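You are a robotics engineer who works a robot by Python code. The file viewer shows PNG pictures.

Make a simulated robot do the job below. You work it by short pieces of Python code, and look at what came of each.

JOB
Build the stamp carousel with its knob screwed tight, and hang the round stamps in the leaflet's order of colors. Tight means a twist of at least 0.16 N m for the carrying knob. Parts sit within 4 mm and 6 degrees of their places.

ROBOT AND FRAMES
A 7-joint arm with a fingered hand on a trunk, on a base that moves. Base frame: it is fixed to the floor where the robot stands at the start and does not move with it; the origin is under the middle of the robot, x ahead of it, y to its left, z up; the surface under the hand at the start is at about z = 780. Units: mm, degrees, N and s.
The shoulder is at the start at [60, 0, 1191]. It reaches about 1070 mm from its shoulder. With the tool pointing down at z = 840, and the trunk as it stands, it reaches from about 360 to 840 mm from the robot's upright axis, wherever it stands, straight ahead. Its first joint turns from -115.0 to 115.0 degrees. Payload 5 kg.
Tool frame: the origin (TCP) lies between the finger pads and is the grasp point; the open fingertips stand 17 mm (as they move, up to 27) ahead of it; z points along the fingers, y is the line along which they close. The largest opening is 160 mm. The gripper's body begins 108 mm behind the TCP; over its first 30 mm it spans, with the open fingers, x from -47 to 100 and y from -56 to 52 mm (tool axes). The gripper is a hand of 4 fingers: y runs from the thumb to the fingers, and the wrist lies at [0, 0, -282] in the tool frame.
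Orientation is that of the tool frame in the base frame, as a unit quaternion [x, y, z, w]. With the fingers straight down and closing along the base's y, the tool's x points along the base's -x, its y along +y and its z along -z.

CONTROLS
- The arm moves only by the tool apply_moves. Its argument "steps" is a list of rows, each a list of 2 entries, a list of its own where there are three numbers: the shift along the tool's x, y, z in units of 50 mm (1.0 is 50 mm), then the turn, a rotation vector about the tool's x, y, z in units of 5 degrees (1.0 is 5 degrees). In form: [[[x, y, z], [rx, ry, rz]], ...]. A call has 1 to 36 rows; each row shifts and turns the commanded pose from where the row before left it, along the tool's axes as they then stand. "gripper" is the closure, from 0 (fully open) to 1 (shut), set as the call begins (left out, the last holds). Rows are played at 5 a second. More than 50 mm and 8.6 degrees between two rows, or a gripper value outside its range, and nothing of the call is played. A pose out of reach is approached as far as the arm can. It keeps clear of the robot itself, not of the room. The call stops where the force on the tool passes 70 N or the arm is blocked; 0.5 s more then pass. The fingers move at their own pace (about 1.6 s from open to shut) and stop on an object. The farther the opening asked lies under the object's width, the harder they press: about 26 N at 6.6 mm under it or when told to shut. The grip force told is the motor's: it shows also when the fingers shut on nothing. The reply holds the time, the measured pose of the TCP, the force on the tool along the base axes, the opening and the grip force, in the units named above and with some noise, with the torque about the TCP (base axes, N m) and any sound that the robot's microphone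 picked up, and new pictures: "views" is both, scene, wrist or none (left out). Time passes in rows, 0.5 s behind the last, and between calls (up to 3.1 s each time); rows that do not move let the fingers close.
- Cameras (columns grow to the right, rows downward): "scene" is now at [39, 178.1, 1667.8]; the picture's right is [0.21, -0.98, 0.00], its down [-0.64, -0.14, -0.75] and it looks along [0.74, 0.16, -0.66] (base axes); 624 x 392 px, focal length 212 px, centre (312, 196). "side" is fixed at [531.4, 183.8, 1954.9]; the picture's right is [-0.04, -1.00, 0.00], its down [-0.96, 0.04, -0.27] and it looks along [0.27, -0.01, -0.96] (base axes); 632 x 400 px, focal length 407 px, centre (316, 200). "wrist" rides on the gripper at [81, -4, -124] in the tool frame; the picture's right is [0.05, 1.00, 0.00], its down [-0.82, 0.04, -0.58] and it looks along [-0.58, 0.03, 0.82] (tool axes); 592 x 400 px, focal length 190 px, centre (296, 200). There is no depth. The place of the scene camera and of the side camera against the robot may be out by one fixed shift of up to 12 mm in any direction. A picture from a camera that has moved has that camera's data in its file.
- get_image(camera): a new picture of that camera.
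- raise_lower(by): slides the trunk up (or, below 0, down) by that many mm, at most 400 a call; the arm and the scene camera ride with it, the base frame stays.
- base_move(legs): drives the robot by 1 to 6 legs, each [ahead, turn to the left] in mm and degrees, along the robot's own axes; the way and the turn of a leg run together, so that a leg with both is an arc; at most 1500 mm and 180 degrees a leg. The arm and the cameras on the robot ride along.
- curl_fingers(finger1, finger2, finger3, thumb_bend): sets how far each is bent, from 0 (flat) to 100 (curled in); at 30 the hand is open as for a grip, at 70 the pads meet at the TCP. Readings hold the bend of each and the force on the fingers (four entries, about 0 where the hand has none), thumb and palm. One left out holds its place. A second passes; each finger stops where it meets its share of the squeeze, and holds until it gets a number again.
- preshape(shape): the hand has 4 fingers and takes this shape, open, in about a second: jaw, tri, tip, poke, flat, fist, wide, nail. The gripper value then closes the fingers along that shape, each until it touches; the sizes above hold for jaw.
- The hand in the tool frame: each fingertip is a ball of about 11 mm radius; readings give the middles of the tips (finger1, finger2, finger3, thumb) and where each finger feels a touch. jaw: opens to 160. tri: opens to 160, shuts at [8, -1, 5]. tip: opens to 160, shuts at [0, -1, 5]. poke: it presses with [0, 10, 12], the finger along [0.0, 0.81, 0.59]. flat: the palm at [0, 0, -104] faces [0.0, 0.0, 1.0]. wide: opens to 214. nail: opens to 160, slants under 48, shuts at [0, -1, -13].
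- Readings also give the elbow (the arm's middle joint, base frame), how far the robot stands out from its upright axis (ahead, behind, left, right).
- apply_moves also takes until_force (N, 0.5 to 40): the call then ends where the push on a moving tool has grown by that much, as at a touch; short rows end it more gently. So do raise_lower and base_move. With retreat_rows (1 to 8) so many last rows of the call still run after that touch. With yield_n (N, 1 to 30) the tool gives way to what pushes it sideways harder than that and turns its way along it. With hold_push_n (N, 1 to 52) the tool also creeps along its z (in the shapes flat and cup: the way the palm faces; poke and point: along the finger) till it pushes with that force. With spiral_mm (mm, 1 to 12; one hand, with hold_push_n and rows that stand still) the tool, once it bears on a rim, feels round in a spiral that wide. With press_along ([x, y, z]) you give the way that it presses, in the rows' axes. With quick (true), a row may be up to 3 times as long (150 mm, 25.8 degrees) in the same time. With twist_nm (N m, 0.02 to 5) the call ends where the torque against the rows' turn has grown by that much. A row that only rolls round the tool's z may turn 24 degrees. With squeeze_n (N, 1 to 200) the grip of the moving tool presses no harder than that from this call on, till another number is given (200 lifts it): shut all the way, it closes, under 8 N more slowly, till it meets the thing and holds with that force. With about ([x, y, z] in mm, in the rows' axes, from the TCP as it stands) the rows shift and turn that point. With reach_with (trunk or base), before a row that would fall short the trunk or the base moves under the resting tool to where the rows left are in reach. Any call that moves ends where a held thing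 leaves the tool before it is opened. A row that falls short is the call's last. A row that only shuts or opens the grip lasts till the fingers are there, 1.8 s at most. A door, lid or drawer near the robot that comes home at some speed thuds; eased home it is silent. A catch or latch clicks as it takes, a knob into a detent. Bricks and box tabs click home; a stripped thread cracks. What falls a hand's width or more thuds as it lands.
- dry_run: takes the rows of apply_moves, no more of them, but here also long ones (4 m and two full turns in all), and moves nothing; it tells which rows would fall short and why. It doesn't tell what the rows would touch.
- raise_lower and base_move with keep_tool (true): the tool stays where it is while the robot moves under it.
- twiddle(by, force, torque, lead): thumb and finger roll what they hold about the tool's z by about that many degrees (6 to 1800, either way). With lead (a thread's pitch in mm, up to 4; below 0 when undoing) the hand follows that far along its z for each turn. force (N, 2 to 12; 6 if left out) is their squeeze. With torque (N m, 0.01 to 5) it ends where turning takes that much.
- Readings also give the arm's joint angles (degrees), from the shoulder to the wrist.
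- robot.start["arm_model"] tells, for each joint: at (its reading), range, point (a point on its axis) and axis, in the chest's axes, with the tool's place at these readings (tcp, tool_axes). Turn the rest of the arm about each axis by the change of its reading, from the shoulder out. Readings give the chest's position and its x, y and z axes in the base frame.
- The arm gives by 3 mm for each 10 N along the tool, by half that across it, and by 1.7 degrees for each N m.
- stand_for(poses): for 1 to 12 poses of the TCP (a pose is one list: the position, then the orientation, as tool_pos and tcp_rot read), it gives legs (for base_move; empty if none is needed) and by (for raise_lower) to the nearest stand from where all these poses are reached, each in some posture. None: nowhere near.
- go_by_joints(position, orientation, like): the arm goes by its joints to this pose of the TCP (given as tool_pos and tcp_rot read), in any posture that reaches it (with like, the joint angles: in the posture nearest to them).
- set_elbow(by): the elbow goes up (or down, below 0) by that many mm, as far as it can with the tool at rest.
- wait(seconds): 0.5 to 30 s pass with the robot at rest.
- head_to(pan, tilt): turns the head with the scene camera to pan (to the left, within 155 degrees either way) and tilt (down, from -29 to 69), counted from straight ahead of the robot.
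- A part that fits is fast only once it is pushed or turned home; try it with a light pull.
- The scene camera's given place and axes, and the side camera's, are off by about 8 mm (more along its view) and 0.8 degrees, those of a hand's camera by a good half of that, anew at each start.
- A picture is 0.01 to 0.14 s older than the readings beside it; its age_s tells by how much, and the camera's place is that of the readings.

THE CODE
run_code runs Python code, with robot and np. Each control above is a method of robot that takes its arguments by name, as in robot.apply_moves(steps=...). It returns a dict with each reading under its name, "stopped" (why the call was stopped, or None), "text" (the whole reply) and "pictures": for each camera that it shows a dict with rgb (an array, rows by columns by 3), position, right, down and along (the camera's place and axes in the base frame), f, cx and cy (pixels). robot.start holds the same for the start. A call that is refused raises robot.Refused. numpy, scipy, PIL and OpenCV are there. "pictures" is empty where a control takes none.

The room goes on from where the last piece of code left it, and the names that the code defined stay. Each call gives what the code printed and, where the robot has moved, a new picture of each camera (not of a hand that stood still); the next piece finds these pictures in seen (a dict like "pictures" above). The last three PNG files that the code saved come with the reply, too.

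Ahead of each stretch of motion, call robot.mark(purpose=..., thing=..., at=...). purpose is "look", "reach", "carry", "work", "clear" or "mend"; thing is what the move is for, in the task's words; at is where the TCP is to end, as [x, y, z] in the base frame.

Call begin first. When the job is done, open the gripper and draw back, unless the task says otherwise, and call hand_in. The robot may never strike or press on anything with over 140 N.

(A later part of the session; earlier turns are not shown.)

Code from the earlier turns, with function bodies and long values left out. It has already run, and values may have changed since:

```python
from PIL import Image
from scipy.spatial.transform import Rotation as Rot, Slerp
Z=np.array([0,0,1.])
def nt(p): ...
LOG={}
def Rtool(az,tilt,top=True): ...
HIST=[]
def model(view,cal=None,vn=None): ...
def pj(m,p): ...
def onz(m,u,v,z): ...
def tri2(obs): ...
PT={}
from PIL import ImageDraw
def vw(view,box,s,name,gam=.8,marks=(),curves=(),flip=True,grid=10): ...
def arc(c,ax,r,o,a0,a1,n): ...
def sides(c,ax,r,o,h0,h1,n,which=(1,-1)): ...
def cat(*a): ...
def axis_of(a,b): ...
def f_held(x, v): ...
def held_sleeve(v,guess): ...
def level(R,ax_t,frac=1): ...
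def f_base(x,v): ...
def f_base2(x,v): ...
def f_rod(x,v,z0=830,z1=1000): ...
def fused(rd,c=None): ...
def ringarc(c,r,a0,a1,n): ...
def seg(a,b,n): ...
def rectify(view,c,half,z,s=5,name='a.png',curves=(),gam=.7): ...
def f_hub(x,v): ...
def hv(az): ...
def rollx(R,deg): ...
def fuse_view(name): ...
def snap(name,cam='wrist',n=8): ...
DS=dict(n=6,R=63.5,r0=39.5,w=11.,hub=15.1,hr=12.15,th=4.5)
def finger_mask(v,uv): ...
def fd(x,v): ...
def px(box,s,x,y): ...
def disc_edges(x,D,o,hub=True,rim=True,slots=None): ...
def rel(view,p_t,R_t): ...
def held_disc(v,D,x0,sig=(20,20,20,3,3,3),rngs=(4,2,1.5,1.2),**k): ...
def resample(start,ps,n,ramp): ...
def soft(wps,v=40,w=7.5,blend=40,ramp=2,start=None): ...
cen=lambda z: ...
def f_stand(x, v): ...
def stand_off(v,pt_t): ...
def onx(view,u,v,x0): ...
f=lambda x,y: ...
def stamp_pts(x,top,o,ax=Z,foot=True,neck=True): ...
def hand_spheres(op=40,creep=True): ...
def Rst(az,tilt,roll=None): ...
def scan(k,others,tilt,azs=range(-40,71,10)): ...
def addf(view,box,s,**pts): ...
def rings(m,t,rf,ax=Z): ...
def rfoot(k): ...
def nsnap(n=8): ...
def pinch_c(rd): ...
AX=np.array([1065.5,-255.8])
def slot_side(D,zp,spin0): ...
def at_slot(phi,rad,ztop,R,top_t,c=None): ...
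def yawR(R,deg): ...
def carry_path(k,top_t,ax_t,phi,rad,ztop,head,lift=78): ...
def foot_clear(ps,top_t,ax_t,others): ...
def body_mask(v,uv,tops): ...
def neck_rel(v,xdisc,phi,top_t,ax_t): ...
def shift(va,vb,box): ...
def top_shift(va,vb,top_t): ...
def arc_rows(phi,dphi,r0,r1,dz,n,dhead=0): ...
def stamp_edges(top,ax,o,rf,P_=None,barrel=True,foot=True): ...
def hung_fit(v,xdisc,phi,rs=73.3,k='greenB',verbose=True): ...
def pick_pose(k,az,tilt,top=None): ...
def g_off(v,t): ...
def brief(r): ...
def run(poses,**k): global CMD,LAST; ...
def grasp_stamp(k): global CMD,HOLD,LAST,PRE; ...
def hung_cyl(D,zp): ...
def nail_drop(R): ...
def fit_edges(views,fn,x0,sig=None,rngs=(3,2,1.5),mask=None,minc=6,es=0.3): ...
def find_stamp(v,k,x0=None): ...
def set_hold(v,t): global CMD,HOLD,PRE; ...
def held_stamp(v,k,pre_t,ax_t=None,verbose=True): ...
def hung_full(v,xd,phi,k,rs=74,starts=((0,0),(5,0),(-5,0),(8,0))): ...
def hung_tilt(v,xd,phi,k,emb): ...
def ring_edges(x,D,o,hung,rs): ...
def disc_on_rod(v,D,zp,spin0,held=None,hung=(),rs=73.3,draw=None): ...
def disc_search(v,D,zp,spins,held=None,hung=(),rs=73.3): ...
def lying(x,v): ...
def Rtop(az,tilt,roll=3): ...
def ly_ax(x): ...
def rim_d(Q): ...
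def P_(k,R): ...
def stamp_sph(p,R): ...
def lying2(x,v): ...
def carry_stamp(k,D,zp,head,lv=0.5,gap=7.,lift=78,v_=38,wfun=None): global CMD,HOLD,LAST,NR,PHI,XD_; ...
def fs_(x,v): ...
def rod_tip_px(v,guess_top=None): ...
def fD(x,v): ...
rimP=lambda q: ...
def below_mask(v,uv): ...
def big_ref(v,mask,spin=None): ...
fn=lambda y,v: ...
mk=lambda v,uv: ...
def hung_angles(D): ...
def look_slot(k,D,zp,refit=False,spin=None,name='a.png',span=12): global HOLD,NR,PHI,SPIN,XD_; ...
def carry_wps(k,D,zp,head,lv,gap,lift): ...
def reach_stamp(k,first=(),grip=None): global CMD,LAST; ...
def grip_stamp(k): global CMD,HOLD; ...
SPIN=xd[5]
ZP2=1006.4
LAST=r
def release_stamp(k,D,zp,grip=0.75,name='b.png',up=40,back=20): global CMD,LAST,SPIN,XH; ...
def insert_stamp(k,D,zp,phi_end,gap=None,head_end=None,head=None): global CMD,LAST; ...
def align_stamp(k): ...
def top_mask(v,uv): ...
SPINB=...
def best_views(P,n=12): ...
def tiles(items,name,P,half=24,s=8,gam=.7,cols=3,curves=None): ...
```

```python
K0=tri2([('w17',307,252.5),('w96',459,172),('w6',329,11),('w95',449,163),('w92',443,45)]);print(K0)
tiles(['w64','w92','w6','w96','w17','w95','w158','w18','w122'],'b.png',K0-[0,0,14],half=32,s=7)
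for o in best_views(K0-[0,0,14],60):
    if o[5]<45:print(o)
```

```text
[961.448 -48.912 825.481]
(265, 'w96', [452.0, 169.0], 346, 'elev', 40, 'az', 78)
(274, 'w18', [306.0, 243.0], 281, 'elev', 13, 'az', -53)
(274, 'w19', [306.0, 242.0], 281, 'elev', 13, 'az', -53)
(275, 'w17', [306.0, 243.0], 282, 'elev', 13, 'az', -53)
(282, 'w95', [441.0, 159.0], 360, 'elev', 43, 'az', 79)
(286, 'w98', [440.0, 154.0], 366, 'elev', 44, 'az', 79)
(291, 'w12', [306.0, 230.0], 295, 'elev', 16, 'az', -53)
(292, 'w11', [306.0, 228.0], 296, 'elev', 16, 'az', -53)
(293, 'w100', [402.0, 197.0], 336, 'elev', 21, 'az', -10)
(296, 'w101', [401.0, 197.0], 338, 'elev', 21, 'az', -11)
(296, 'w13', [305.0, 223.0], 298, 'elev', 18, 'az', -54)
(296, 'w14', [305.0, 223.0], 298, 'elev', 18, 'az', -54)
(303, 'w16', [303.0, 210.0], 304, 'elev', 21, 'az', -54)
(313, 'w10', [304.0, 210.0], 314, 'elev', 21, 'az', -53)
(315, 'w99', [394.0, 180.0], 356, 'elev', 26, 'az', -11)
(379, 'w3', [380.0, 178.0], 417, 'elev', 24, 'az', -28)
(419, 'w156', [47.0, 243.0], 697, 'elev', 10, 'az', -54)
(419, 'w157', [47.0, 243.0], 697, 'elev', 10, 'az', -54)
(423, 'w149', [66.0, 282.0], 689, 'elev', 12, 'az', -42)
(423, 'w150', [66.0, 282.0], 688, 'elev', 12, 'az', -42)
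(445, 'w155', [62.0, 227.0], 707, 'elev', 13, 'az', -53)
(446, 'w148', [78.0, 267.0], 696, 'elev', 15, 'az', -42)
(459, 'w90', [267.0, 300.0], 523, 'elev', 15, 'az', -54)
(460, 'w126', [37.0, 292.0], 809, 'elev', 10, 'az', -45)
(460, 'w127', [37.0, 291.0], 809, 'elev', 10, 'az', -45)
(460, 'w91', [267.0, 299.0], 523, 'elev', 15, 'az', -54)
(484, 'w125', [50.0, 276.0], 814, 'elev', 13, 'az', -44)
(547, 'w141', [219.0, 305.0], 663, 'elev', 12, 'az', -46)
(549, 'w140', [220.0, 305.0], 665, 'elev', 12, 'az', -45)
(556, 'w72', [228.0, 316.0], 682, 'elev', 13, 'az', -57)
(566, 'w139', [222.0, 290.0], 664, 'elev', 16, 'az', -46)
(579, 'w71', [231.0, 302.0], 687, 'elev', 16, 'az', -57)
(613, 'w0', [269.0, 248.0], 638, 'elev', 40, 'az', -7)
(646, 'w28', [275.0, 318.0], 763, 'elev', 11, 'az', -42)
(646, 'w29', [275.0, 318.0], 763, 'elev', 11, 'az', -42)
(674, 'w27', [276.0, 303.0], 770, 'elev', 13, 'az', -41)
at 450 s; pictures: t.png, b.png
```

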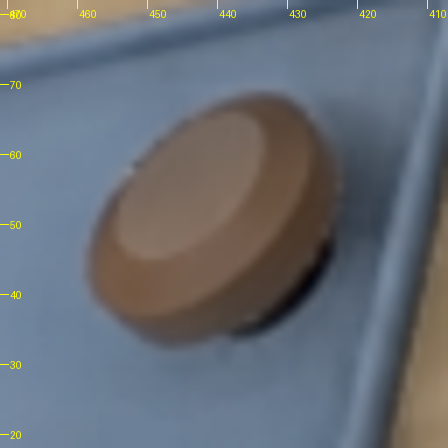

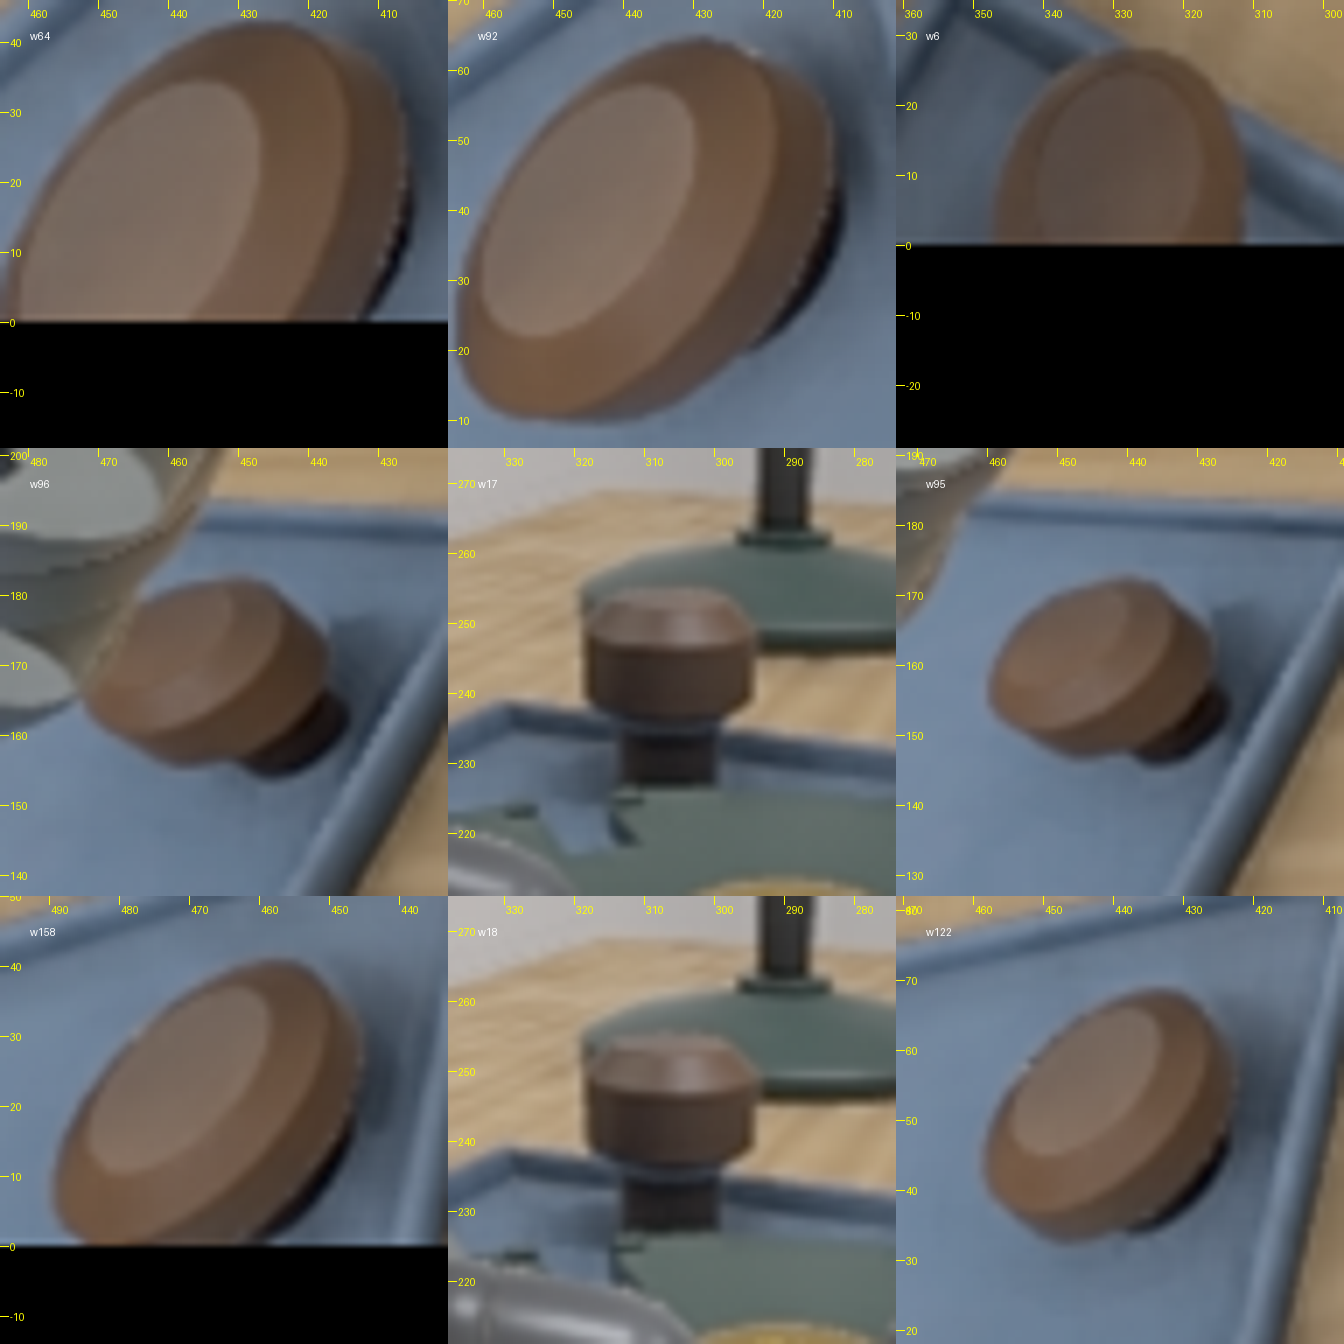

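```python
def elev_of(v,P):
    d=np.array(P)-model(v)[0];return np.degrees(np.arcsin(-d[2]/np.linalg.norm(d)))
def f_knob(x,v):
    o=model(v)[0];c=np.array(x[:3]);rt,R_,h1,h2,rs,hb=x[3:9];el=elev_of(v,c)
    L_=[arc(c,Z,rt,o,0,345,24),arc(c-Z*h1,Z,R_,o,-85,85,14),sides(c,Z,R_,o,-h2+1,-h1-1,5)]
    if el>30:L_+=[arc(c-Z*h2,Z,R_,o,-80,80,14),arc(c-Z*hb,Z,rs,o,-40,40,8)]
    else:L_+=[sides(c,Z,rs,o,-h2-14,-h2-8,4),arc(c-Z*h2,Z,R_,o,-80,80,14)]
    if el>45:L_+=[arc(c-Z*h1,Z,R_,o,110,250,12)]
    return cat(*L_)
KV=['w92','w95','w98','w17','w18','w12','w13','w100','w99','w122','w158','w152','w136']
xk,sd,inf=fit_edges(KV,f_knob,[*K0,12.5,18,6,20,10.5,39],sig=[3,3,3,3,3,3,4,3,4],rngs=(3,2,1.5,1.2),minc=4,mask=finger_mask);print(xk.round(2),sd.round(2),inf['n'],inf['med'],inf['inl'])
tiles(['w92','w95','w17','w12','w13','w100','w99','w122','w152'],'b.png',K0-[0,0,16],half=28,s=8,curves=lambda v:[pj(model(v),f_knob(xk,v)[0])])
def f_wash(x,v):
    o=model(v)[0];c=np.array(x[:3]);R_,ri,th=x[3:6]
    return cat(arc(c,Z,R_,o,0,350,36),arc(c,Z,ri,o,0,340,18),arc(c-Z*th,Z,R_,o,-70,70,14))
xw,sd,inf=fit_edges(['w4','w5','w3','w45','w91','w1','w141'],f_wash,[*PT['washer'],15,5.5,3.5],sig=[3,3,3,2,2,2],rngs=(3,2,1.5,1.2),minc=4,mask=finger_mask);print(xw.round(2),sd.round(2),inf['n'],inf['med'],inf['inl'])
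tiles(['w4','w3','w45','w91','w1','w141'],'a.png',PT['washer'],half=28,s=8,curves=lambda v:[pj(model(v),f_wash(xw,v)[0])])
```

```text
[961.36 -48.61 827.3   11.45  17.62   5.92  20.23  10.37  39.49] [0.04 0.05 0.09 0.06 0.04 0.12 0.15 0.13 0.3 ] 773 0.2669950263872197 0.9288486416558862
[648.48 -51.19 799.11  13.99   5.46   0.26] [0.04 0.13 0.1  0.05 0.07 0.11] 418 0.2367508472995934 0.9330143540669856
at 450 s; pictures: b.png, t.png, a.png
```

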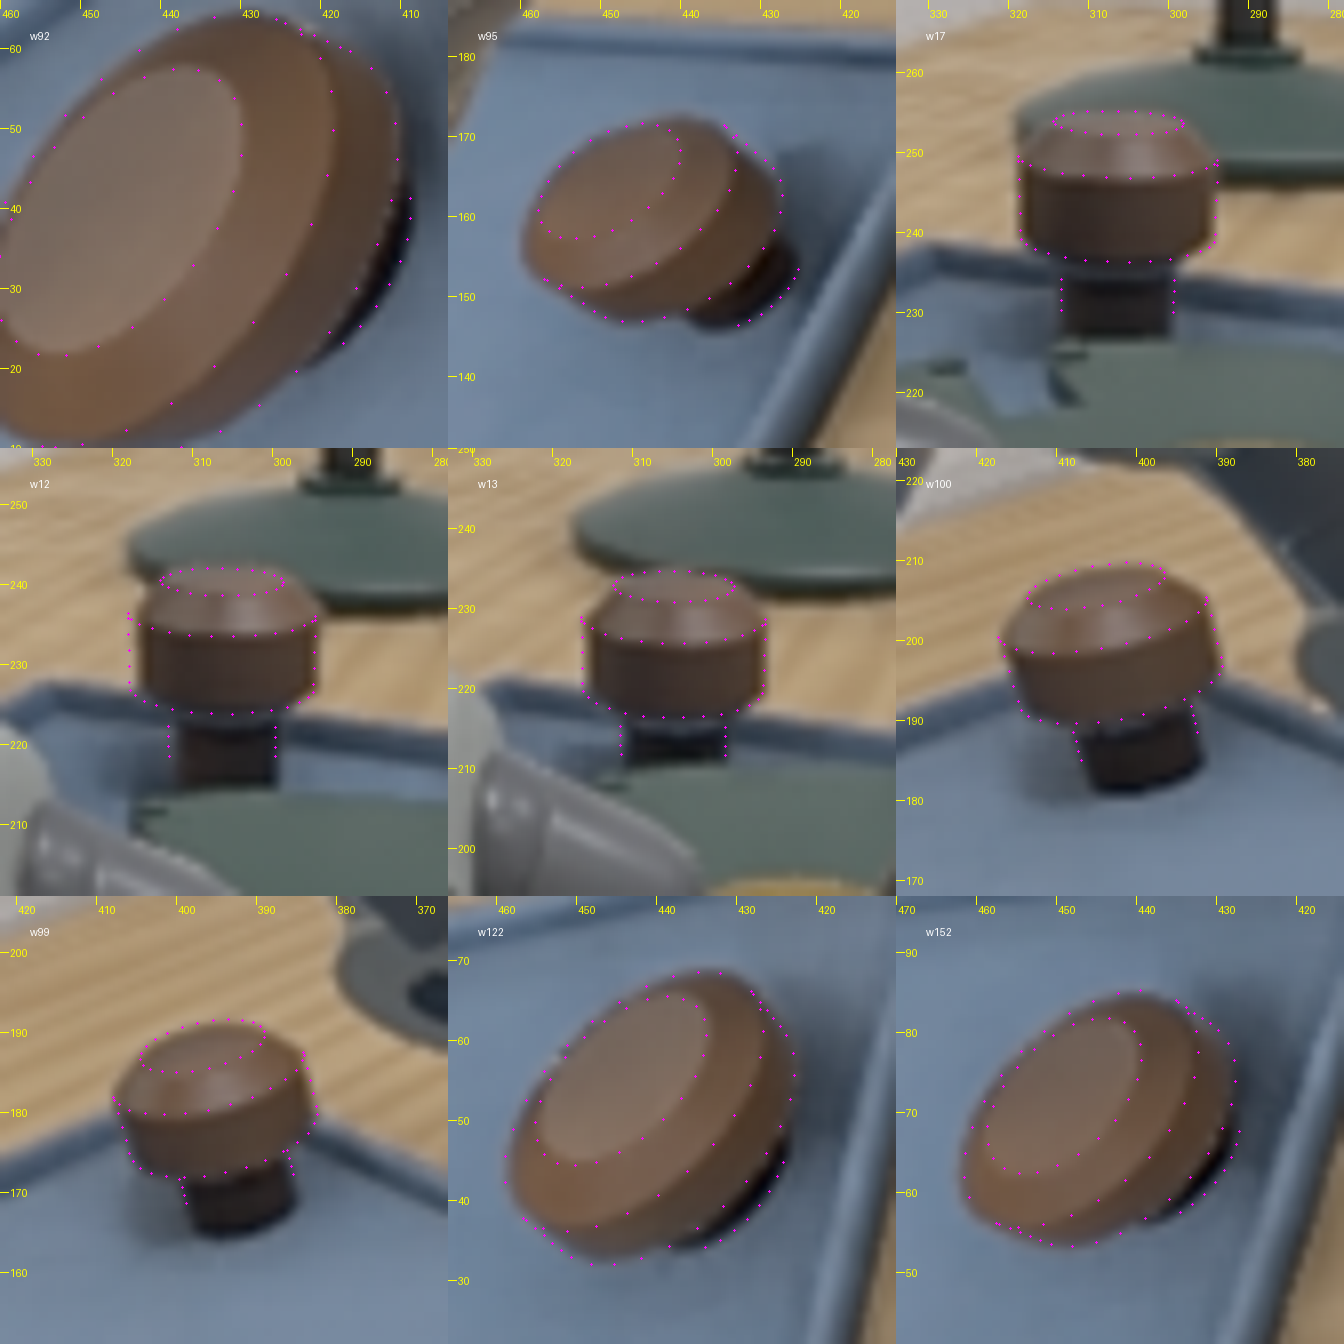

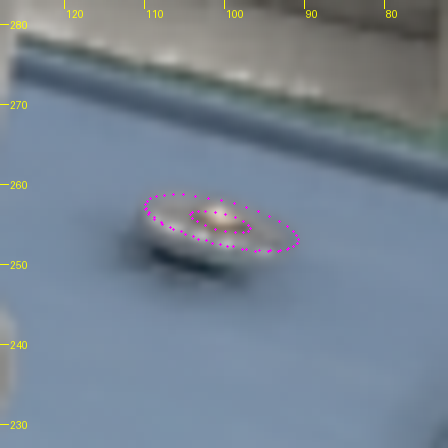

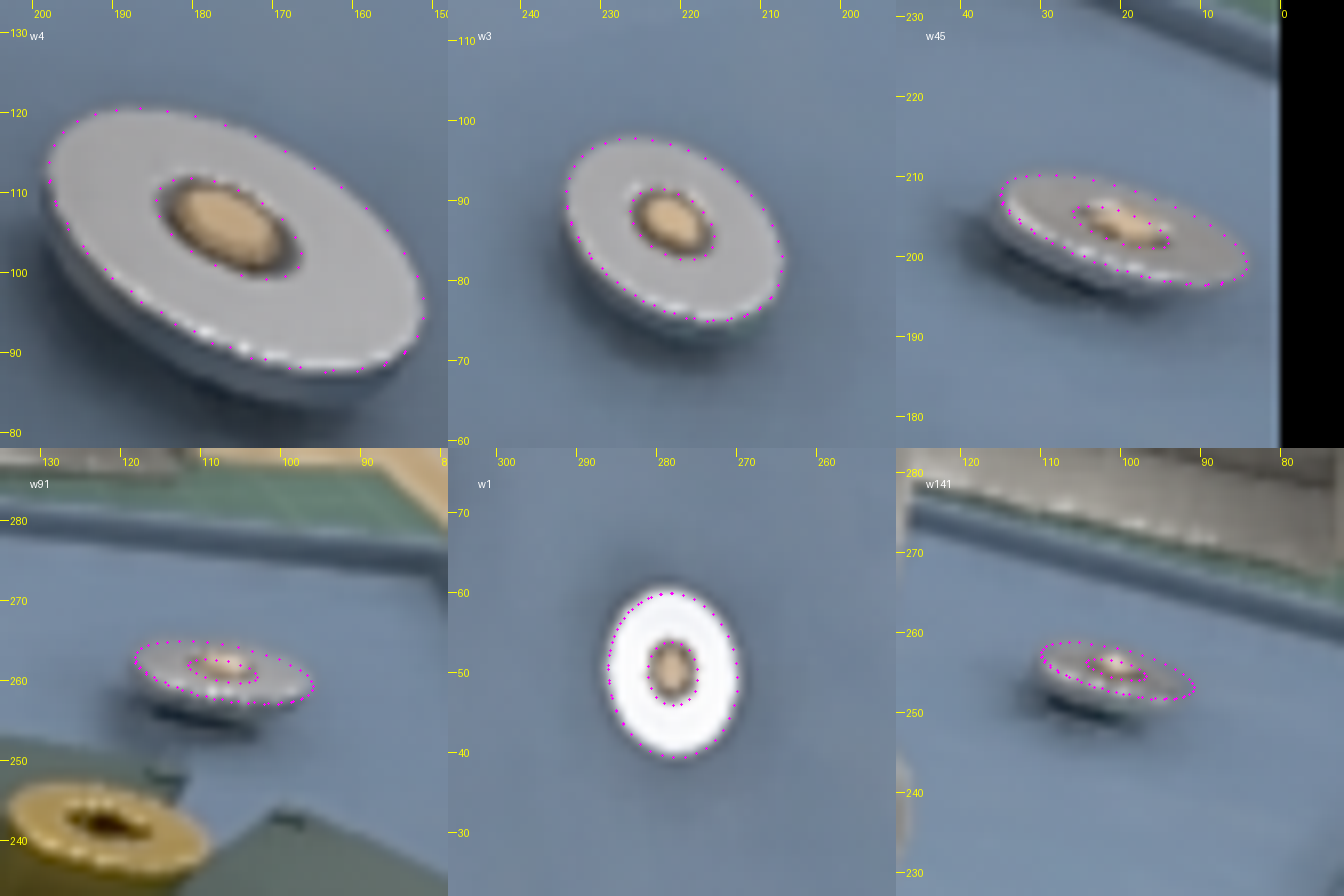

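```python
for v in LOG:
    if v[0]!='w':print(v,np.round(LOG[v]['position']),np.round(LOG[v]['along'],2))
def q_of(R):return Rot.from_matrix(R).as_quat().round(4).tolist()
for hd in (-8,):
    Rv=Rtool(hd,0,False)
    print(robot.stand_for(poses=[[*AX,1045.,*q_of(Rv)],[*AX,1100.,*q_of(Rv)],[961.4,-48.6,810.,*q_of(Rv)],[648.5,-51.2,790.,*q_of(Rv)]]))
```

```text
s0 [ 531.  184. 1955.] [ 0.27 -0.01 -0.96]
c0 [  39.  178. 1668.] [ 0.74  0.16 -0.66]
s1 [ 531.  184. 1955.] [ 0.27 -0.01 -0.96]
c1 [ 197.   44. 1668.] [ 0.68  0.33 -0.66]
s2 [ 531.  184. 1955.] [ 0.27 -0.01 -0.96]
c2 [ 196.   44. 1669.] [ 0.68  0.33 -0.66]
s3 [ 531.  184. 1955.] [ 0.27 -0.01 -0.96]
c3 [ 197.   44. 1668.] [ 0.68  0.33 -0.66]
s30 [ 531.  184. 1955.] [ 0.27 -0.01 -0.96]
s37 [ 531.  184. 1955.] [ 0.27 -0.01 -0.96]
s_fall [ 531.  184. 1955.] [ 0.27 -0.01 -0.96]
c_fall [ 197.   46. 1668.] [ 0.68  0.33 -0.66]
c_br [ 196.   44. 1667.] [ 0.68  0.33 -0.66]
s_br [ 531.  184. 1955.] [ 0.27 -0.01 -0.96]
{'stopped': None, 'text': 'legs: [[0.0, -68.2], [403.9, 0.0], [0.0, 68.2]]\nby: 0.0', 'legs': [[0.0, -68.2], [403.9, 0.0], [0.0, 68.2]], 'by': 0.0, 'pictures': {}}
at 450 s; pictures: scene, wrist, side
```

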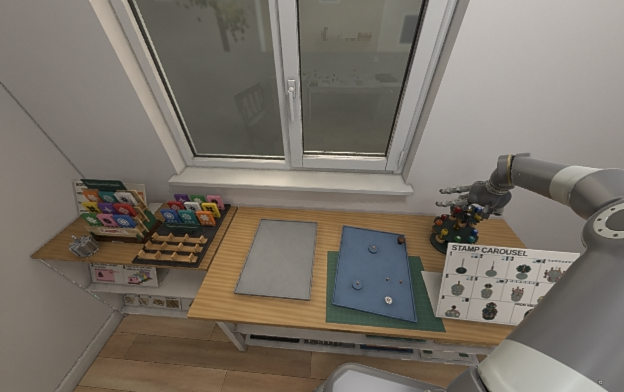

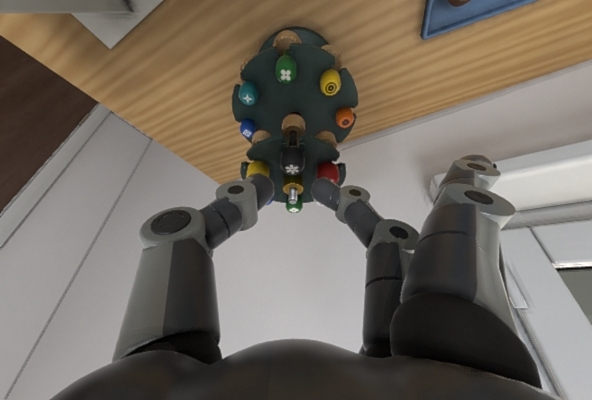

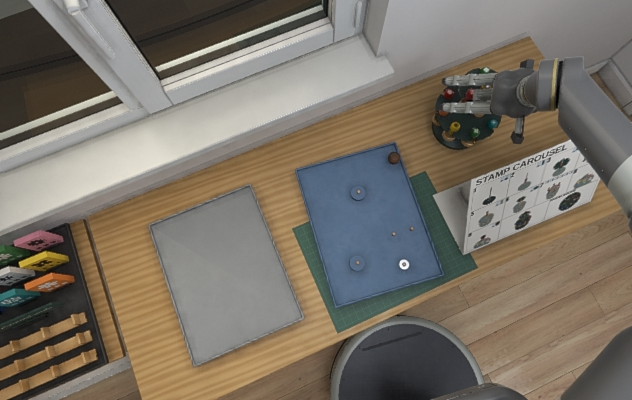

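```python
vw('c0',(130,200,560,392),3,'a.png',gam=.6,grid=20)
vw('c1',(180,270,600,392),3,'b.png',gam=.6,grid=20)
vw('s0',(200,200,632,400),3,'c.png',gam=.6,grid=20)
```

```text
at 450 s; pictures: a.png, b.png, c.png
```

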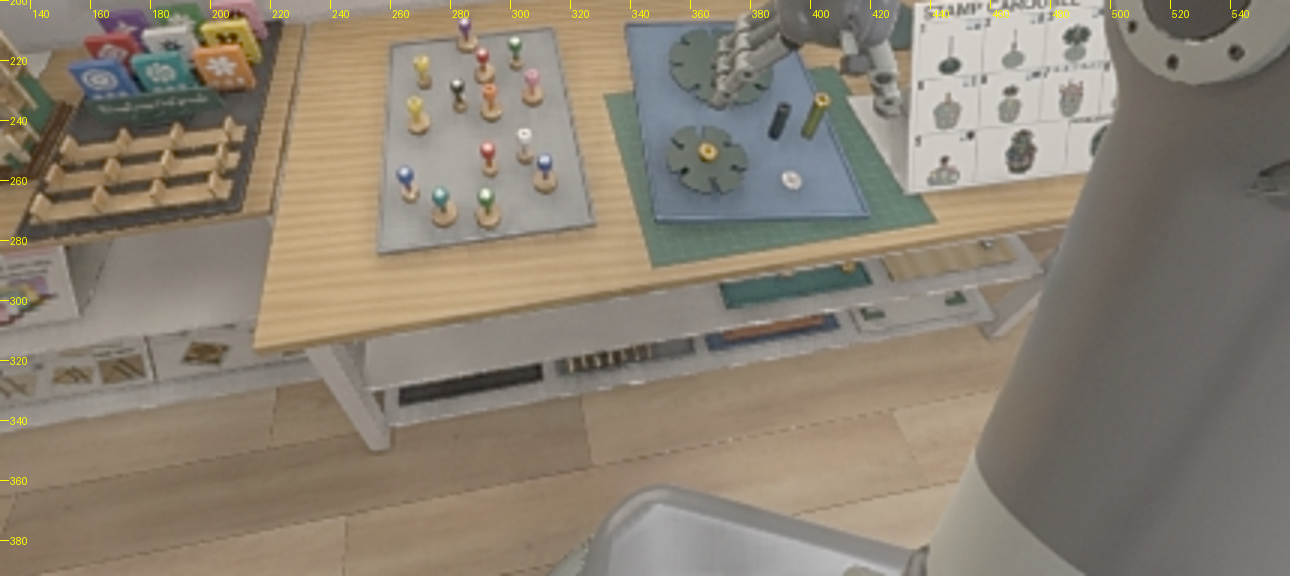

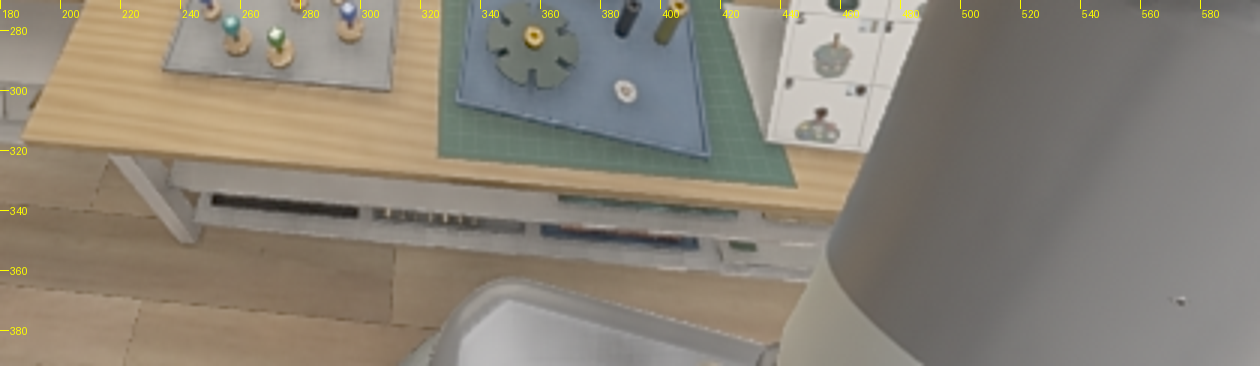

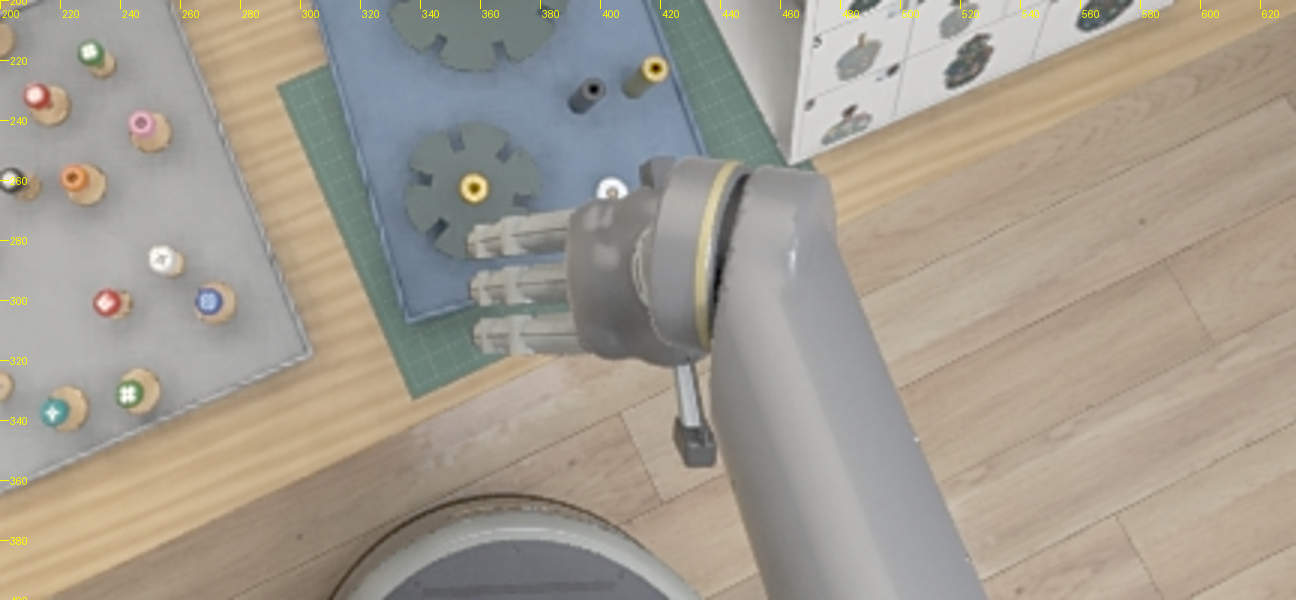

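```python
for v,u,w in(('c0',254,349.5),('c0',259.5,349),('c0',461,312),('c1',241,351),('c1',246,350.5)):
    P=onz(model(v),u,w,0);print(v,P.round(),np.round(nt(P)))
print('low shelf corner',nt(tri2([('c0',259.5,340),('c1',246,343)])),tri2([('c0',259.5,340),('c1',246,343)]))
print('mid shelf corner',nt(tri2([('c0',252.5,330),('c1',237.5,332.5)])),tri2([('c0',252.5,330),('c1',237.5,332.5)]))
print('table corner',nt(tri2([('c0',214.5,316),('c1',187,315)])),tri2([('c0',214.5,316),('c1',187,315)]))
for z in(100,150,200,250):print(z,[np.round(nt(onz(model('c0'),u,w,z))[:2]) for u,w in((260,341),(360,324),(458,307))])
# base outline in the side view
for z in(50,100,200,300):print(z,np.round(onz(model('s0'),368,364,z)),np.round(nt(onz(model('s0'),368,364,z))))
print(nt([199,-140.4,0]),LAST['stands out'],robot.start['stands out'])
print(robot.start['arm_model'])
```

```text
c0 [324. 663.   0.] [543. 500.   0.]
c0 [335. 629.   0.] [540. 464.   0.]
c0 [ 872. -720.    0.] [ 551. -988.    0.]
c1 [320. 654.   0.] [535. 493.   0.]
c1 [336. 626.   0.] [541. 461.   0.]
low shelf corner [560.591 446.875  98.636] [359.969 619.985  98.636]
mid shelf corner [560.949 454.451 290.192] [357.551 627.174 290.192]
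table corner [469.15  500.811 783.058] [255.182 637.021 783.058]
100 [array([556., 444.]), array([ 556., -210.]), array([ 557., -920.])]
150 [array([542., 436.]), array([ 541., -198.]), array([ 542., -886.])]
200 [array([527., 427.]), array([ 526., -187.]), array([ 528., -851.])]
250 [array([513., 418.]), array([ 512., -175.]), array([ 513., -817.])]
50 [303. -12.  50.] [ 278. -121.   50.]
100 [309.  -6. 100.] [ 286. -118.  100.]
200 [321.   4. 200.] [ 301. -113.  200.]
300 [333.  15. 300.] [ 316. -107.  300.]
[ 134.406 -203.096    0.   ] [836.0, 302.0, 345.0, 367.0] [613.0, 302.0, 345.0, 345.0]
{'at': [3.57, 15.74, 6.17, 106.2, -20.7, 68.28, -105.32], 'range': [[-112.0, 112.0], [-18.0, 155.0], [-147.0, 147.0], [2.0, 147.0], [-164.0, 164.0], [-164.0, 164.0], [-172.0, 172.0]], 'point': [[59.9, -0.1, -99.9], [59.9, -0.1, 0.1], [91.4, -2.0, 111.8], [202.7, -4.8, 361.8], [330.3, 1.5, 329.0], [557.0, 15.0, 188.0], [557.0, 15.0, 118.0]], 'axis': [[0.0, 0.0001, -1.0], [0.0623, 0.9981, 0.0001], [0.2707, -0.017, 0.9625], [-0.0413, 0.9987, 0.0292], [0.848, 0.0505, -0.5275], [0.229, 0.8352, -0.5], [0.0002, 0.0001, -1.0]], 'slides': [False, False, False, False, False, False, False], 'tcp': [557.0, 15.0, -93.7], 'tool_axes': [[-1.0, 0.0, -0.0002], [0.0, 1.0, 0.0001], [0.0002, 0.0001, -1.0]]}
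at 450 s; pictures: none, as the robot has not moved
```

```python
for i,h in enumerate(HIST):
    if h.get('shape')=='nail':
        ft=np.array(h['fingertips']);print(i,h['time_s'],np.round(h['tool_pos']),'w',h['gripper_width'],'gf',h['gripper_force'],h['bend'],h['finger forces'],ft[0],ft[1],ft[3],h.get('touch'))
print([ (v,LOG[v]['read']['time_s']) for v in LOG if v[0]=='w' and LOG[v].get('read',{}).get('shape')=='nail'])
```

```text
15 48.2 [867.  68. 856.] w 38.9 gf 0.1 [1.0, 65.0, 3.0, 50.0] [0.0, 0.0, 0.1, 0.1, 0.1, 0.0] [ 30.6 125.  -14.8] [ -0.4  29.7 -12.5] [ -0.3 -32.  -14.4] None
16 49.7 [866.  60. 815.] w 38.9 gf 0.0 [1.0, 65.0, 3.0, 50.0] [0.1, 0.0, 0.0, 0.0, 0.1, 0.0] [ 30.6 125.  -14.8] [ -0.4  29.7 -12.5] [ -0.3 -32.  -14.4] None
17 51.7 [866.  60. 807.] w 38.4 gf 0.1 [1.0, 65.0, 3.0, 50.0] [0.0, 0.1, 0.0, 0.1, 1.0, 0.1] [ 30.6 125.  -14.8] [  0.1  29.1 -12.2] [ -0.3 -32.  -14.4] [None, None, None, [7.2, -23.7, -1.4]]
18 53.4 [866.  60. 806.] w 17.1 gf 14.0 [12.0, 72.0, 14.0, 55.0] [1.1, 8.4, 0.0, 0.1, 9.8, 0.0] [ 29.6 112.2  -4.4] [ -0.6  17.6 -13.1] [ -0.2 -24.3 -14.7] [[35.1, 112.3, 3.9], [-0.1, 8.5, -13.0], None, [-0.2, -14.0, -14.3]]
19 56.3 [867.  62. 808.] w 14.7 gf 25.8 [16.0, 72.0, 23.0, 56.0] [4.1, 22.6, 0.1, 0.1, 22.2, 0.0] [ 30.5 106.6  -2.2] [ -0.7  16.6 -12.1] [ -0.6 -21.6 -14.3] [[33.7, 107.7, 5.5], [0.0, 9.7, -11.1], None, [-0.6, -13.3, -14.1]]
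28 81.8 [1000. -148.  956.] w 41.3 gf 0.0 [2.0, 64.0, 1.0, 50.0] [0.1, 0.1, 0.0, 0.0, 0.0, 0.1] [ 29.4 124.  -15. ] [ -0.7  31.2 -12.3] [ -0.8 -34.2 -13.3] None
107 303.1 [659.  74. 848.] w 38.7 gf 0.0 [1.0, 65.0, 1.0, 50.0] [0.0, 0.0, 0.1, 0.0, 0.1, 0.1] [ 30.4 125.2 -15.5] [ -0.2  30.3 -12. ] [ -0.6 -32.5 -14.9] None
108 304.2 [662.  78. 820.] w 38.7 gf 0.1 [1.0, 65.0, 1.0, 50.0] [0.1, 0.0, 0.1, 0.1, 0.0, 0.0] [ 30.4 125.2 -15.5] [ -0.2  30.3 -12. ] [ -0.6 -32.5 -14.9] None
109 305.6 [660.  76. 809.] w 38.7 gf 0.1 [1.0, 65.0, 1.0, 50.0] [0.0, 0.0, 0.1, 0.0, 1.0, 0.0] [ 30.4 125.2 -15.5] [ -0.2  30.3 -12. ] [ -0.7 -32.8 -13.7] [None, None, None, [8.1, -33.7, -1.9]]
110 306.1 [659.  78. 807.] w 38.7 gf 0.0 [1.0, 65.0, 1.0, 50.0] [0.0, 0.1, 0.0, 0.0, 0.9, 0.1] [ 30.4 125.2 -15.5] [ -0.2  30.3 -12. ] [ -0.7 -32.8 -13.7] [None, None, None, [7.7, -23.2, -2.1]]
111 309.4 [660.  77. 814.] w 16.7 gf 10.7 [24.0, 72.0, 28.0, 55.0] [0.0, 7.4, 0.0, 0.0, 7.4, 0.0] [29.6 98.2  4.3] [ -0.1  17.3 -12.9] [ -0.1 -25.2 -14.5] [None, [-0.7, 9.1, -12.3], None, [1.1, -12.0, -13.3]]
112 310.3 [660.  77. 814.] w 16.1 gf 25.7 [24.0, 72.0, 27.0, 55.0] [0.0, 22.8, 0.1, 0.1, 22.6, 0.0] [29.6 98.2  4.3] [ -0.1  17.3 -13.5] [ -0.6 -22.1 -14.7] [None, [-0.2, 9.2, -10.7], None, [1.0, -12.8, -13.9]]
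113 311.9 [662.  79. 835.] w 15.4 gf 26.4 [27.0, 72.0, 27.0, 55.0] [0.0, 22.9, 0.1, 0.0, 23.1, 0.0] [30.  93.8  5. ] [  0.1  16.4 -12.4] [  0.2 -22.9 -13.4] [None, [-0.7, 9.7, -10.4], None, [-0.7, -12.5, -14.2]]
114 316.7 [1070. -254. 1060.] w 15.2 gf 26.3 [27.0, 72.0, 27.0, 55.0] [0.1, 22.3, 0.1, 0.0, 22.4, 0.0] [30.  93.8  5. ] [ -0.6  15.3 -12.2] [  0.2 -22.9 -13.4] [None, [0.0, 8.7, -12.6], None, [0.1, -13.8, -13.8]]
115 319.1 [1070. -256. 1034.] w 15.2 gf 25.6 [27.0, 72.0, 27.0, 56.0] [0.0, 24.0, 0.0, 0.0, 21.6, 0.0] [30.  93.8  5. ] [ -0.6  17.7 -11.8] [  0.2 -22.9 -13.4] [None, [-0.1, 8.9, -11.2], None, [-0.4, -12.9, -14.3]]
116 320.5 [1070. -257. 1034.] w 15.2 gf 26.1 [27.0, 72.0, 27.0, 56.0] [0.0, 23.6, 0.1, 0.0, 23.3, 0.0] [30.  93.8  5. ] [ -0.6  17.7 -11.8] [  0.4 -22.2 -15. ] [None, [0.6, 9.1, -11.2], None, [-0.8, -13.6, -14.2]]
117 323.2 [1071. -256. 1009.] w 15.1 gf 26.4 [27.0, 72.0, 27.0, 56.0] [0.1, 23.6, 0.1, 0.0, 23.7, 0.1] [30.  93.8  5. ] [  0.4  15.8 -12.3] [ -0.5 -22.4 -13.6] [None, [0.0, 8.7, -11.4], None, [0.3, -13.1, -14.0]]
118 326.2 [1047. -247. 1057.] w 38.0 gf 0.1 [1.0, 65.0, 4.0, 50.0] [0.0, 0.1, 0.0, 0.1, 0.1, 0.0] [ 30.5 124.7 -14.7] [  0.   28.9 -11.5] [ -0.1 -32.  -13.9] None
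[('w16', 48.2), ('w17', 51.7), ('w107', 303.1), ('w108', 304.2), ('w109', 305.6), ('w110', 309.4), ('w111', 310.3), ('w112', 311.9), ('w113', 316.7), ('w114', 319.1), ('w115', 320.5), ('w116', 323.2), ('w117', 326.2)]
at 450 s; pictures: none, as the robot has not moved
```

```python
print(LAST['bend'],LAST['fingertips'],LAST['gripper_width'])
for i,h in enumerate(HIST):
    if h.get('shape')=='tip' and (i<16 or i>138):
        ft=np.array(h['fingertips']);print(i,h['time_s'],'w',h['gripper_width'],'gf',h['gripper_force'],h['bend'],h['finger forces'],ft[0],ft[1],ft[3])
vw('w107',(150,100,450,330),4,'a.png',gam=.7)
vw('w110',(150,100,450,330),4,'b.png',gam=.7)
```

```text
[6.0, 63.0, 3.0, 62.0] [[28.8, 118.5, -8.8], [0.0, 25.1, 6.5], [-29.8, 122.7, -11.8], [-0.6, -26.9, 4.2]] 28.4
1 15.1 w 47.2 gf 0.0 [3.0, 58.0, 3.0, 58.0] [0.0, 0.1, 0.0, 0.0, 0.1, 0.0] [ 29.1 121.2 -11.8] [ 0.1 34.7  6.8] [ -0.3 -37.6   4. ]
2 16.6 w 47.2 gf 0.1 [1.0, 58.0, 2.0, 58.0] [0.0, 0.1, 0.1, 0.0, 0.0, 0.1] [ 29.4 125.1 -14.6] [ 0.1 34.7  6.8] [ -0.3 -37.6   4. ]
3 18.5 w 16.7 gf 12.1 [12.0, 68.0, 12.0, 65.0] [0.1, 11.1, 0.0, 0.0, 10.8, 0.0] [ 30.1 113.   -5. ] [-0.5 15.8  6.4] [  0.  -21.6   3.2]
4 21.0 w 16.7 gf 11.8 [24.0, 68.0, 27.0, 65.0] [0.0, 10.6, 0.0, 0.0, 10.6, 0.0] [30.1 98.   4.1] [-0.5 15.8  6.4] [  0.  -21.6   3.2]
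5 23.3 w 16.6 gf 11.9 [24.0, 68.0, 27.0, 65.0] [0.0, 10.3, 0.0, 0.0, 10.3, 0.1] [30.1 98.   4.1] [-0.5 15.8  6.4] [  0.  -21.6   3.2]
6 25.4 w 16.6 gf 12.0 [24.0, 68.0, 27.0, 65.0] [0.1, 10.3, 0.1, 0.0, 10.2, 0.0] [30.1 98.   4.1] [-0.5 15.8  6.4] [  0.  -21.6   3.2]
7 28.6 w 16.6 gf 12.6 [24.0, 68.0, 27.0, 65.0] [0.0, 10.4, 0.1, 0.1, 10.2, 0.1] [30.1 98.   4.1] [-0.5 15.8  6.4] [  0.  -21.6   3.2]
8 30.5 w 16.8 gf 12.0 [24.0, 68.0, 27.0, 65.0] [0.1, 10.7, 0.0, 0.0, 11.5, 0.0] [30.1 98.   4.1] [-0.5 15.8  6.4] [  0.  -21.6   3.2]
9 32.6 w 45.5 gf 0.1 [2.0, 59.0, 3.0, 59.0] [0.1, 0.2, 0.1, 0.0, 0.1, 0.0] [ 29.4 123.9 -15.1] [ 0.2 32.8  5.8] [ -0.3 -35.2   4.3]
10 34.7 w 45.5 gf 0.0 [2.0, 59.0, 2.0, 59.0] [0.1, 0.0, 0.0, 0.0, 0.0, 0.0] [ 29.4 123.9 -15.1] [ 0.2 32.8  5.8] [ -0.3 -35.2   4.3]
11 37.0 w 45.8 gf 0.2 [2.0, 59.0, 2.0, 58.0] [0.0, 0.0, 0.1, 0.0, 1.4, 0.1] [ 29.4 123.9 -15.1] [ 0.2 32.8  5.8] [ -0.3 -35.2   4.3]
12 38.2 w 26.7 gf 10.8 [9.0, 68.0, 9.0, 63.0] [0.1, 5.6, 0.0, 0.0, 5.9, 0.1] [ 29.  117.4  -9.4] [ 0.3 17.9  3.7] [  0.1 -23.7   3. ]
13 40.2 w 21.1 gf 20.1 [25.0, 68.0, 26.0, 64.0] [0.0, 14.4, 0.0, 0.1, 15.0, 0.0] [29.  96.1  3.9] [-0.3 15.7  5.7] [  0.1 -22.6   3.7]
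14 43.8 w 10.4 gf 19.9 [27.0, 73.0, 27.0, 68.0] [0.0, 0.0, 0.0, 0.0, 0.0, 0.0] [30.2 95.9  4.1] [0.1 4.  0. ] [  0.3 -13.7   1.6]
139 387.1 w 21.0 gf 9.4 [24.0, 65.0, 23.0, 65.0] [0.0, 8.7, 0.0, 0.1, 8.3, 0.0] [29.3 99.1  3.1] [-0.2 19.7  5.6] [  0.5 -20.5   4.4]
140 389.8 w 39.5 gf 0.1 [2.0, 60.0, 2.0, 60.0] [0.0, 0.0, 0.0, 0.0, 0.1, 0.0] [ 30.6 125.5 -15.4] [ 0.1 30.   5.9] [ -0.1 -32.1   4.1]
141 393.8 w 44.4 gf 0.0 [2.0, 59.0, 2.0, 59.0] [0.1, 0.1, 0.0, 0.0, 0.0, 0.1] [ 30.6 125.5 -15.4] [-0.1 33.5  5.7] [ -0.3 -34.8   4.2]
142 394.9 w 44.4 gf 0.0 [2.0, 59.0, 2.0, 59.0] [0.0, 0.0, 0.0, 0.0, 0.0, 0.1] [ 30.6 125.5 -15.4] [-0.1 33.5  5.7] [ -0.3 -34.8   4.2]
143 395.7 w 44.4 gf 0.0 [2.0, 59.0, 2.0, 59.0] [0.0, 0.1, 0.0, 0.0, 0.1, 0.1] [ 30.6 125.5 -15.4] [-0.1 33.5  5.7] [ -0.3 -34.8   4.2]
144 397.8 w 19.6 gf 10.4 [19.0, 66.0, 19.0, 65.0] [0.0, 9.1, 0.0, 0.0, 9.1, 0.0] [ 31.3 105.4   0.2] [-0.4 18.6  6.1] [  0.6 -22.    4.3]
145 403.1 w 19.7 gf 10.0 [24.0, 66.0, 28.0, 65.0] [0.1, 8.7, 0.1, 0.0, 8.8, 0.0] [30.4 97.8  3.5] [-0.4 18.6  6.1] [  0.6 -22.    4.3]
146 405.4 w 19.7 gf 10.1 [24.0, 66.0, 28.0, 65.0] [0.0, 9.0, 0.1, 0.0, 8.9, 0.0] [30.4 97.8  3.5] [-0.4 18.6  6.1] [  0.6 -22.    4.3]
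147 407.6 w 19.7 gf 10.1 [24.0, 66.0, 28.0, 65.0] [0.1, 9.4, 0.1, 0.1, 8.9, 0.0] [30.4 97.8  3.5] [-0.4 18.6  6.1] [  0.6 -22.    4.3]
148 408.3 w 19.3 gf 10.1 [24.0, 66.0, 28.0, 65.0] [0.1, 10.5, 0.0, 0.1, 8.4, 0.1] [30.4 97.8  3.5] [-0.4 18.6  6.1] [  0.6 -22.    4.3]
149 410.9 w 39.1 gf 0.0 [2.0, 60.0, 1.0, 60.0] [0.0, 0.1, 0.1, 0.1, 0.0, 0.0] [ 30.1 124.2 -14.3] [ 0.1 29.6  7.2] [  0.3 -32.9   4.2]
150 415.2 w 44.2 gf 0.1 [2.0, 59.0, 1.0, 59.0] [0.0, 0.0, 0.1, 0.1, 0.0, 0.0] [ 30.1 124.2 -14.3] [-0.3 33.5  6.7] [ -0.4 -34.6   4.4]
151 416.4 w 44.2 gf 0.1 [2.0, 59.0, 1.0, 59.0] [0.0, 0.0, 0.0, 0.0, 0.0, 0.0] [ 30.1 124.2 -14.3] [-0.3 33.5  6.7] [ -0.4 -34.6   4.4]
152 418.3 w 20.9 gf 9.9 [16.0, 66.0, 16.0, 64.0] [0.0, 8.1, 0.1, 0.1, 8.2, 0.0] [ 29.7 108.   -2.4] [-0.2 17.7  5.9] [  0.6 -23.3   4. ]
153 423.8 w 20.8 gf 9.4 [27.0, 66.0, 23.0, 64.0] [0.1, 8.0, 0.1, 0.1, 8.0, 0.1] [29.8 94.7  3.8] [-0.2 17.7  5.9] [  0.6 -23.3   4. ]
154 426.0 w 20.8 gf 10.0 [27.0, 66.0, 23.0, 64.0] [0.1, 8.2, 0.0, 0.1, 7.9, 0.1] [29.8 94.7  3.8] [-0.2 17.7  5.9] [  0.6 -23.3   4. ]
155 428.7 w 20.8 gf 9.9 [27.0, 66.0, 23.0, 64.0] [0.1, 8.1, 0.1, 0.0, 8.3, 0.1] [29.8 94.7  3.8] [-0.2 17.7  5.9] [  0.6 -23.3   4. ]
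156 431.4 w 40.1 gf 0.1 [2.0, 60.0, 1.0, 60.0] [0.0, 0.0, 0.1, 0.0, 0.0, 0.0] [ 29.9 123.  -13. ] [-0.5 30.1  6. ] [ -0.8 -31.    3.9]
157 435.8 w 44.8 gf 0.0 [2.0, 59.0, 1.0, 59.0] [0.1, 0.1, 0.0, 0.0, 0.0, 0.0] [ 29.9 123.  -13. ] [ 0.  32.8  6.5] [ -0.4 -34.9   4. ]
158 437.0 w 44.8 gf 0.0 [2.0, 59.0, 1.0, 59.0] [0.0, 0.1, 0.0, 0.0, 0.0, 0.0] [ 29.9 123.  -13. ] [ 0.  32.8  6.5] [ -0.4 -34.9   4. ]
159 439.1 w 18.9 gf 10.3 [14.0, 66.0, 18.0, 65.0] [0.0, 8.8, 0.0, 0.0, 8.9, 0.0] [ 30.1 108.5  -2.2] [ 0.4 19.7  6.6] [  0.3 -22.8   4. ]
160 444.5 w 18.1 gf 9.8 [27.0, 66.0, 27.0, 65.0] [0.1, 8.8, 0.0, 0.1, 8.8, 0.0] [29.7 94.   4.3] [ 0.4 19.7  6.6] [  0.3 -22.8   4. ]
161 446.7 w 18.1 gf 9.9 [27.0, 66.0, 27.0, 65.0] [0.0, 8.8, 0.0, 0.0, 8.9, 0.0] [29.7 94.   4.3] [ 0.4 19.7  6.6] [  0.3 -22.8   4. ]
162 447.1 w 18.1 gf 10.0 [27.0, 66.0, 27.0, 65.0] [0.0, 8.7, 0.0, 0.0, 8.9, 0.0] [29.7 94.   4.3] [ 0.4 19.7  6.6] [  0.3 -22.8   4. ]
163 449.8 w 28.4 gf 0.0 [6.0, 63.0, 3.0, 62.0] [0.0, 0.0, 0.0, 0.0, 0.0, 0.0] [ 28.8 118.5  -8.8] [ 0.  25.1  6.5] [ -0.6 -26.9   4.2]
at 450 s; pictures: a.png, b.png
```

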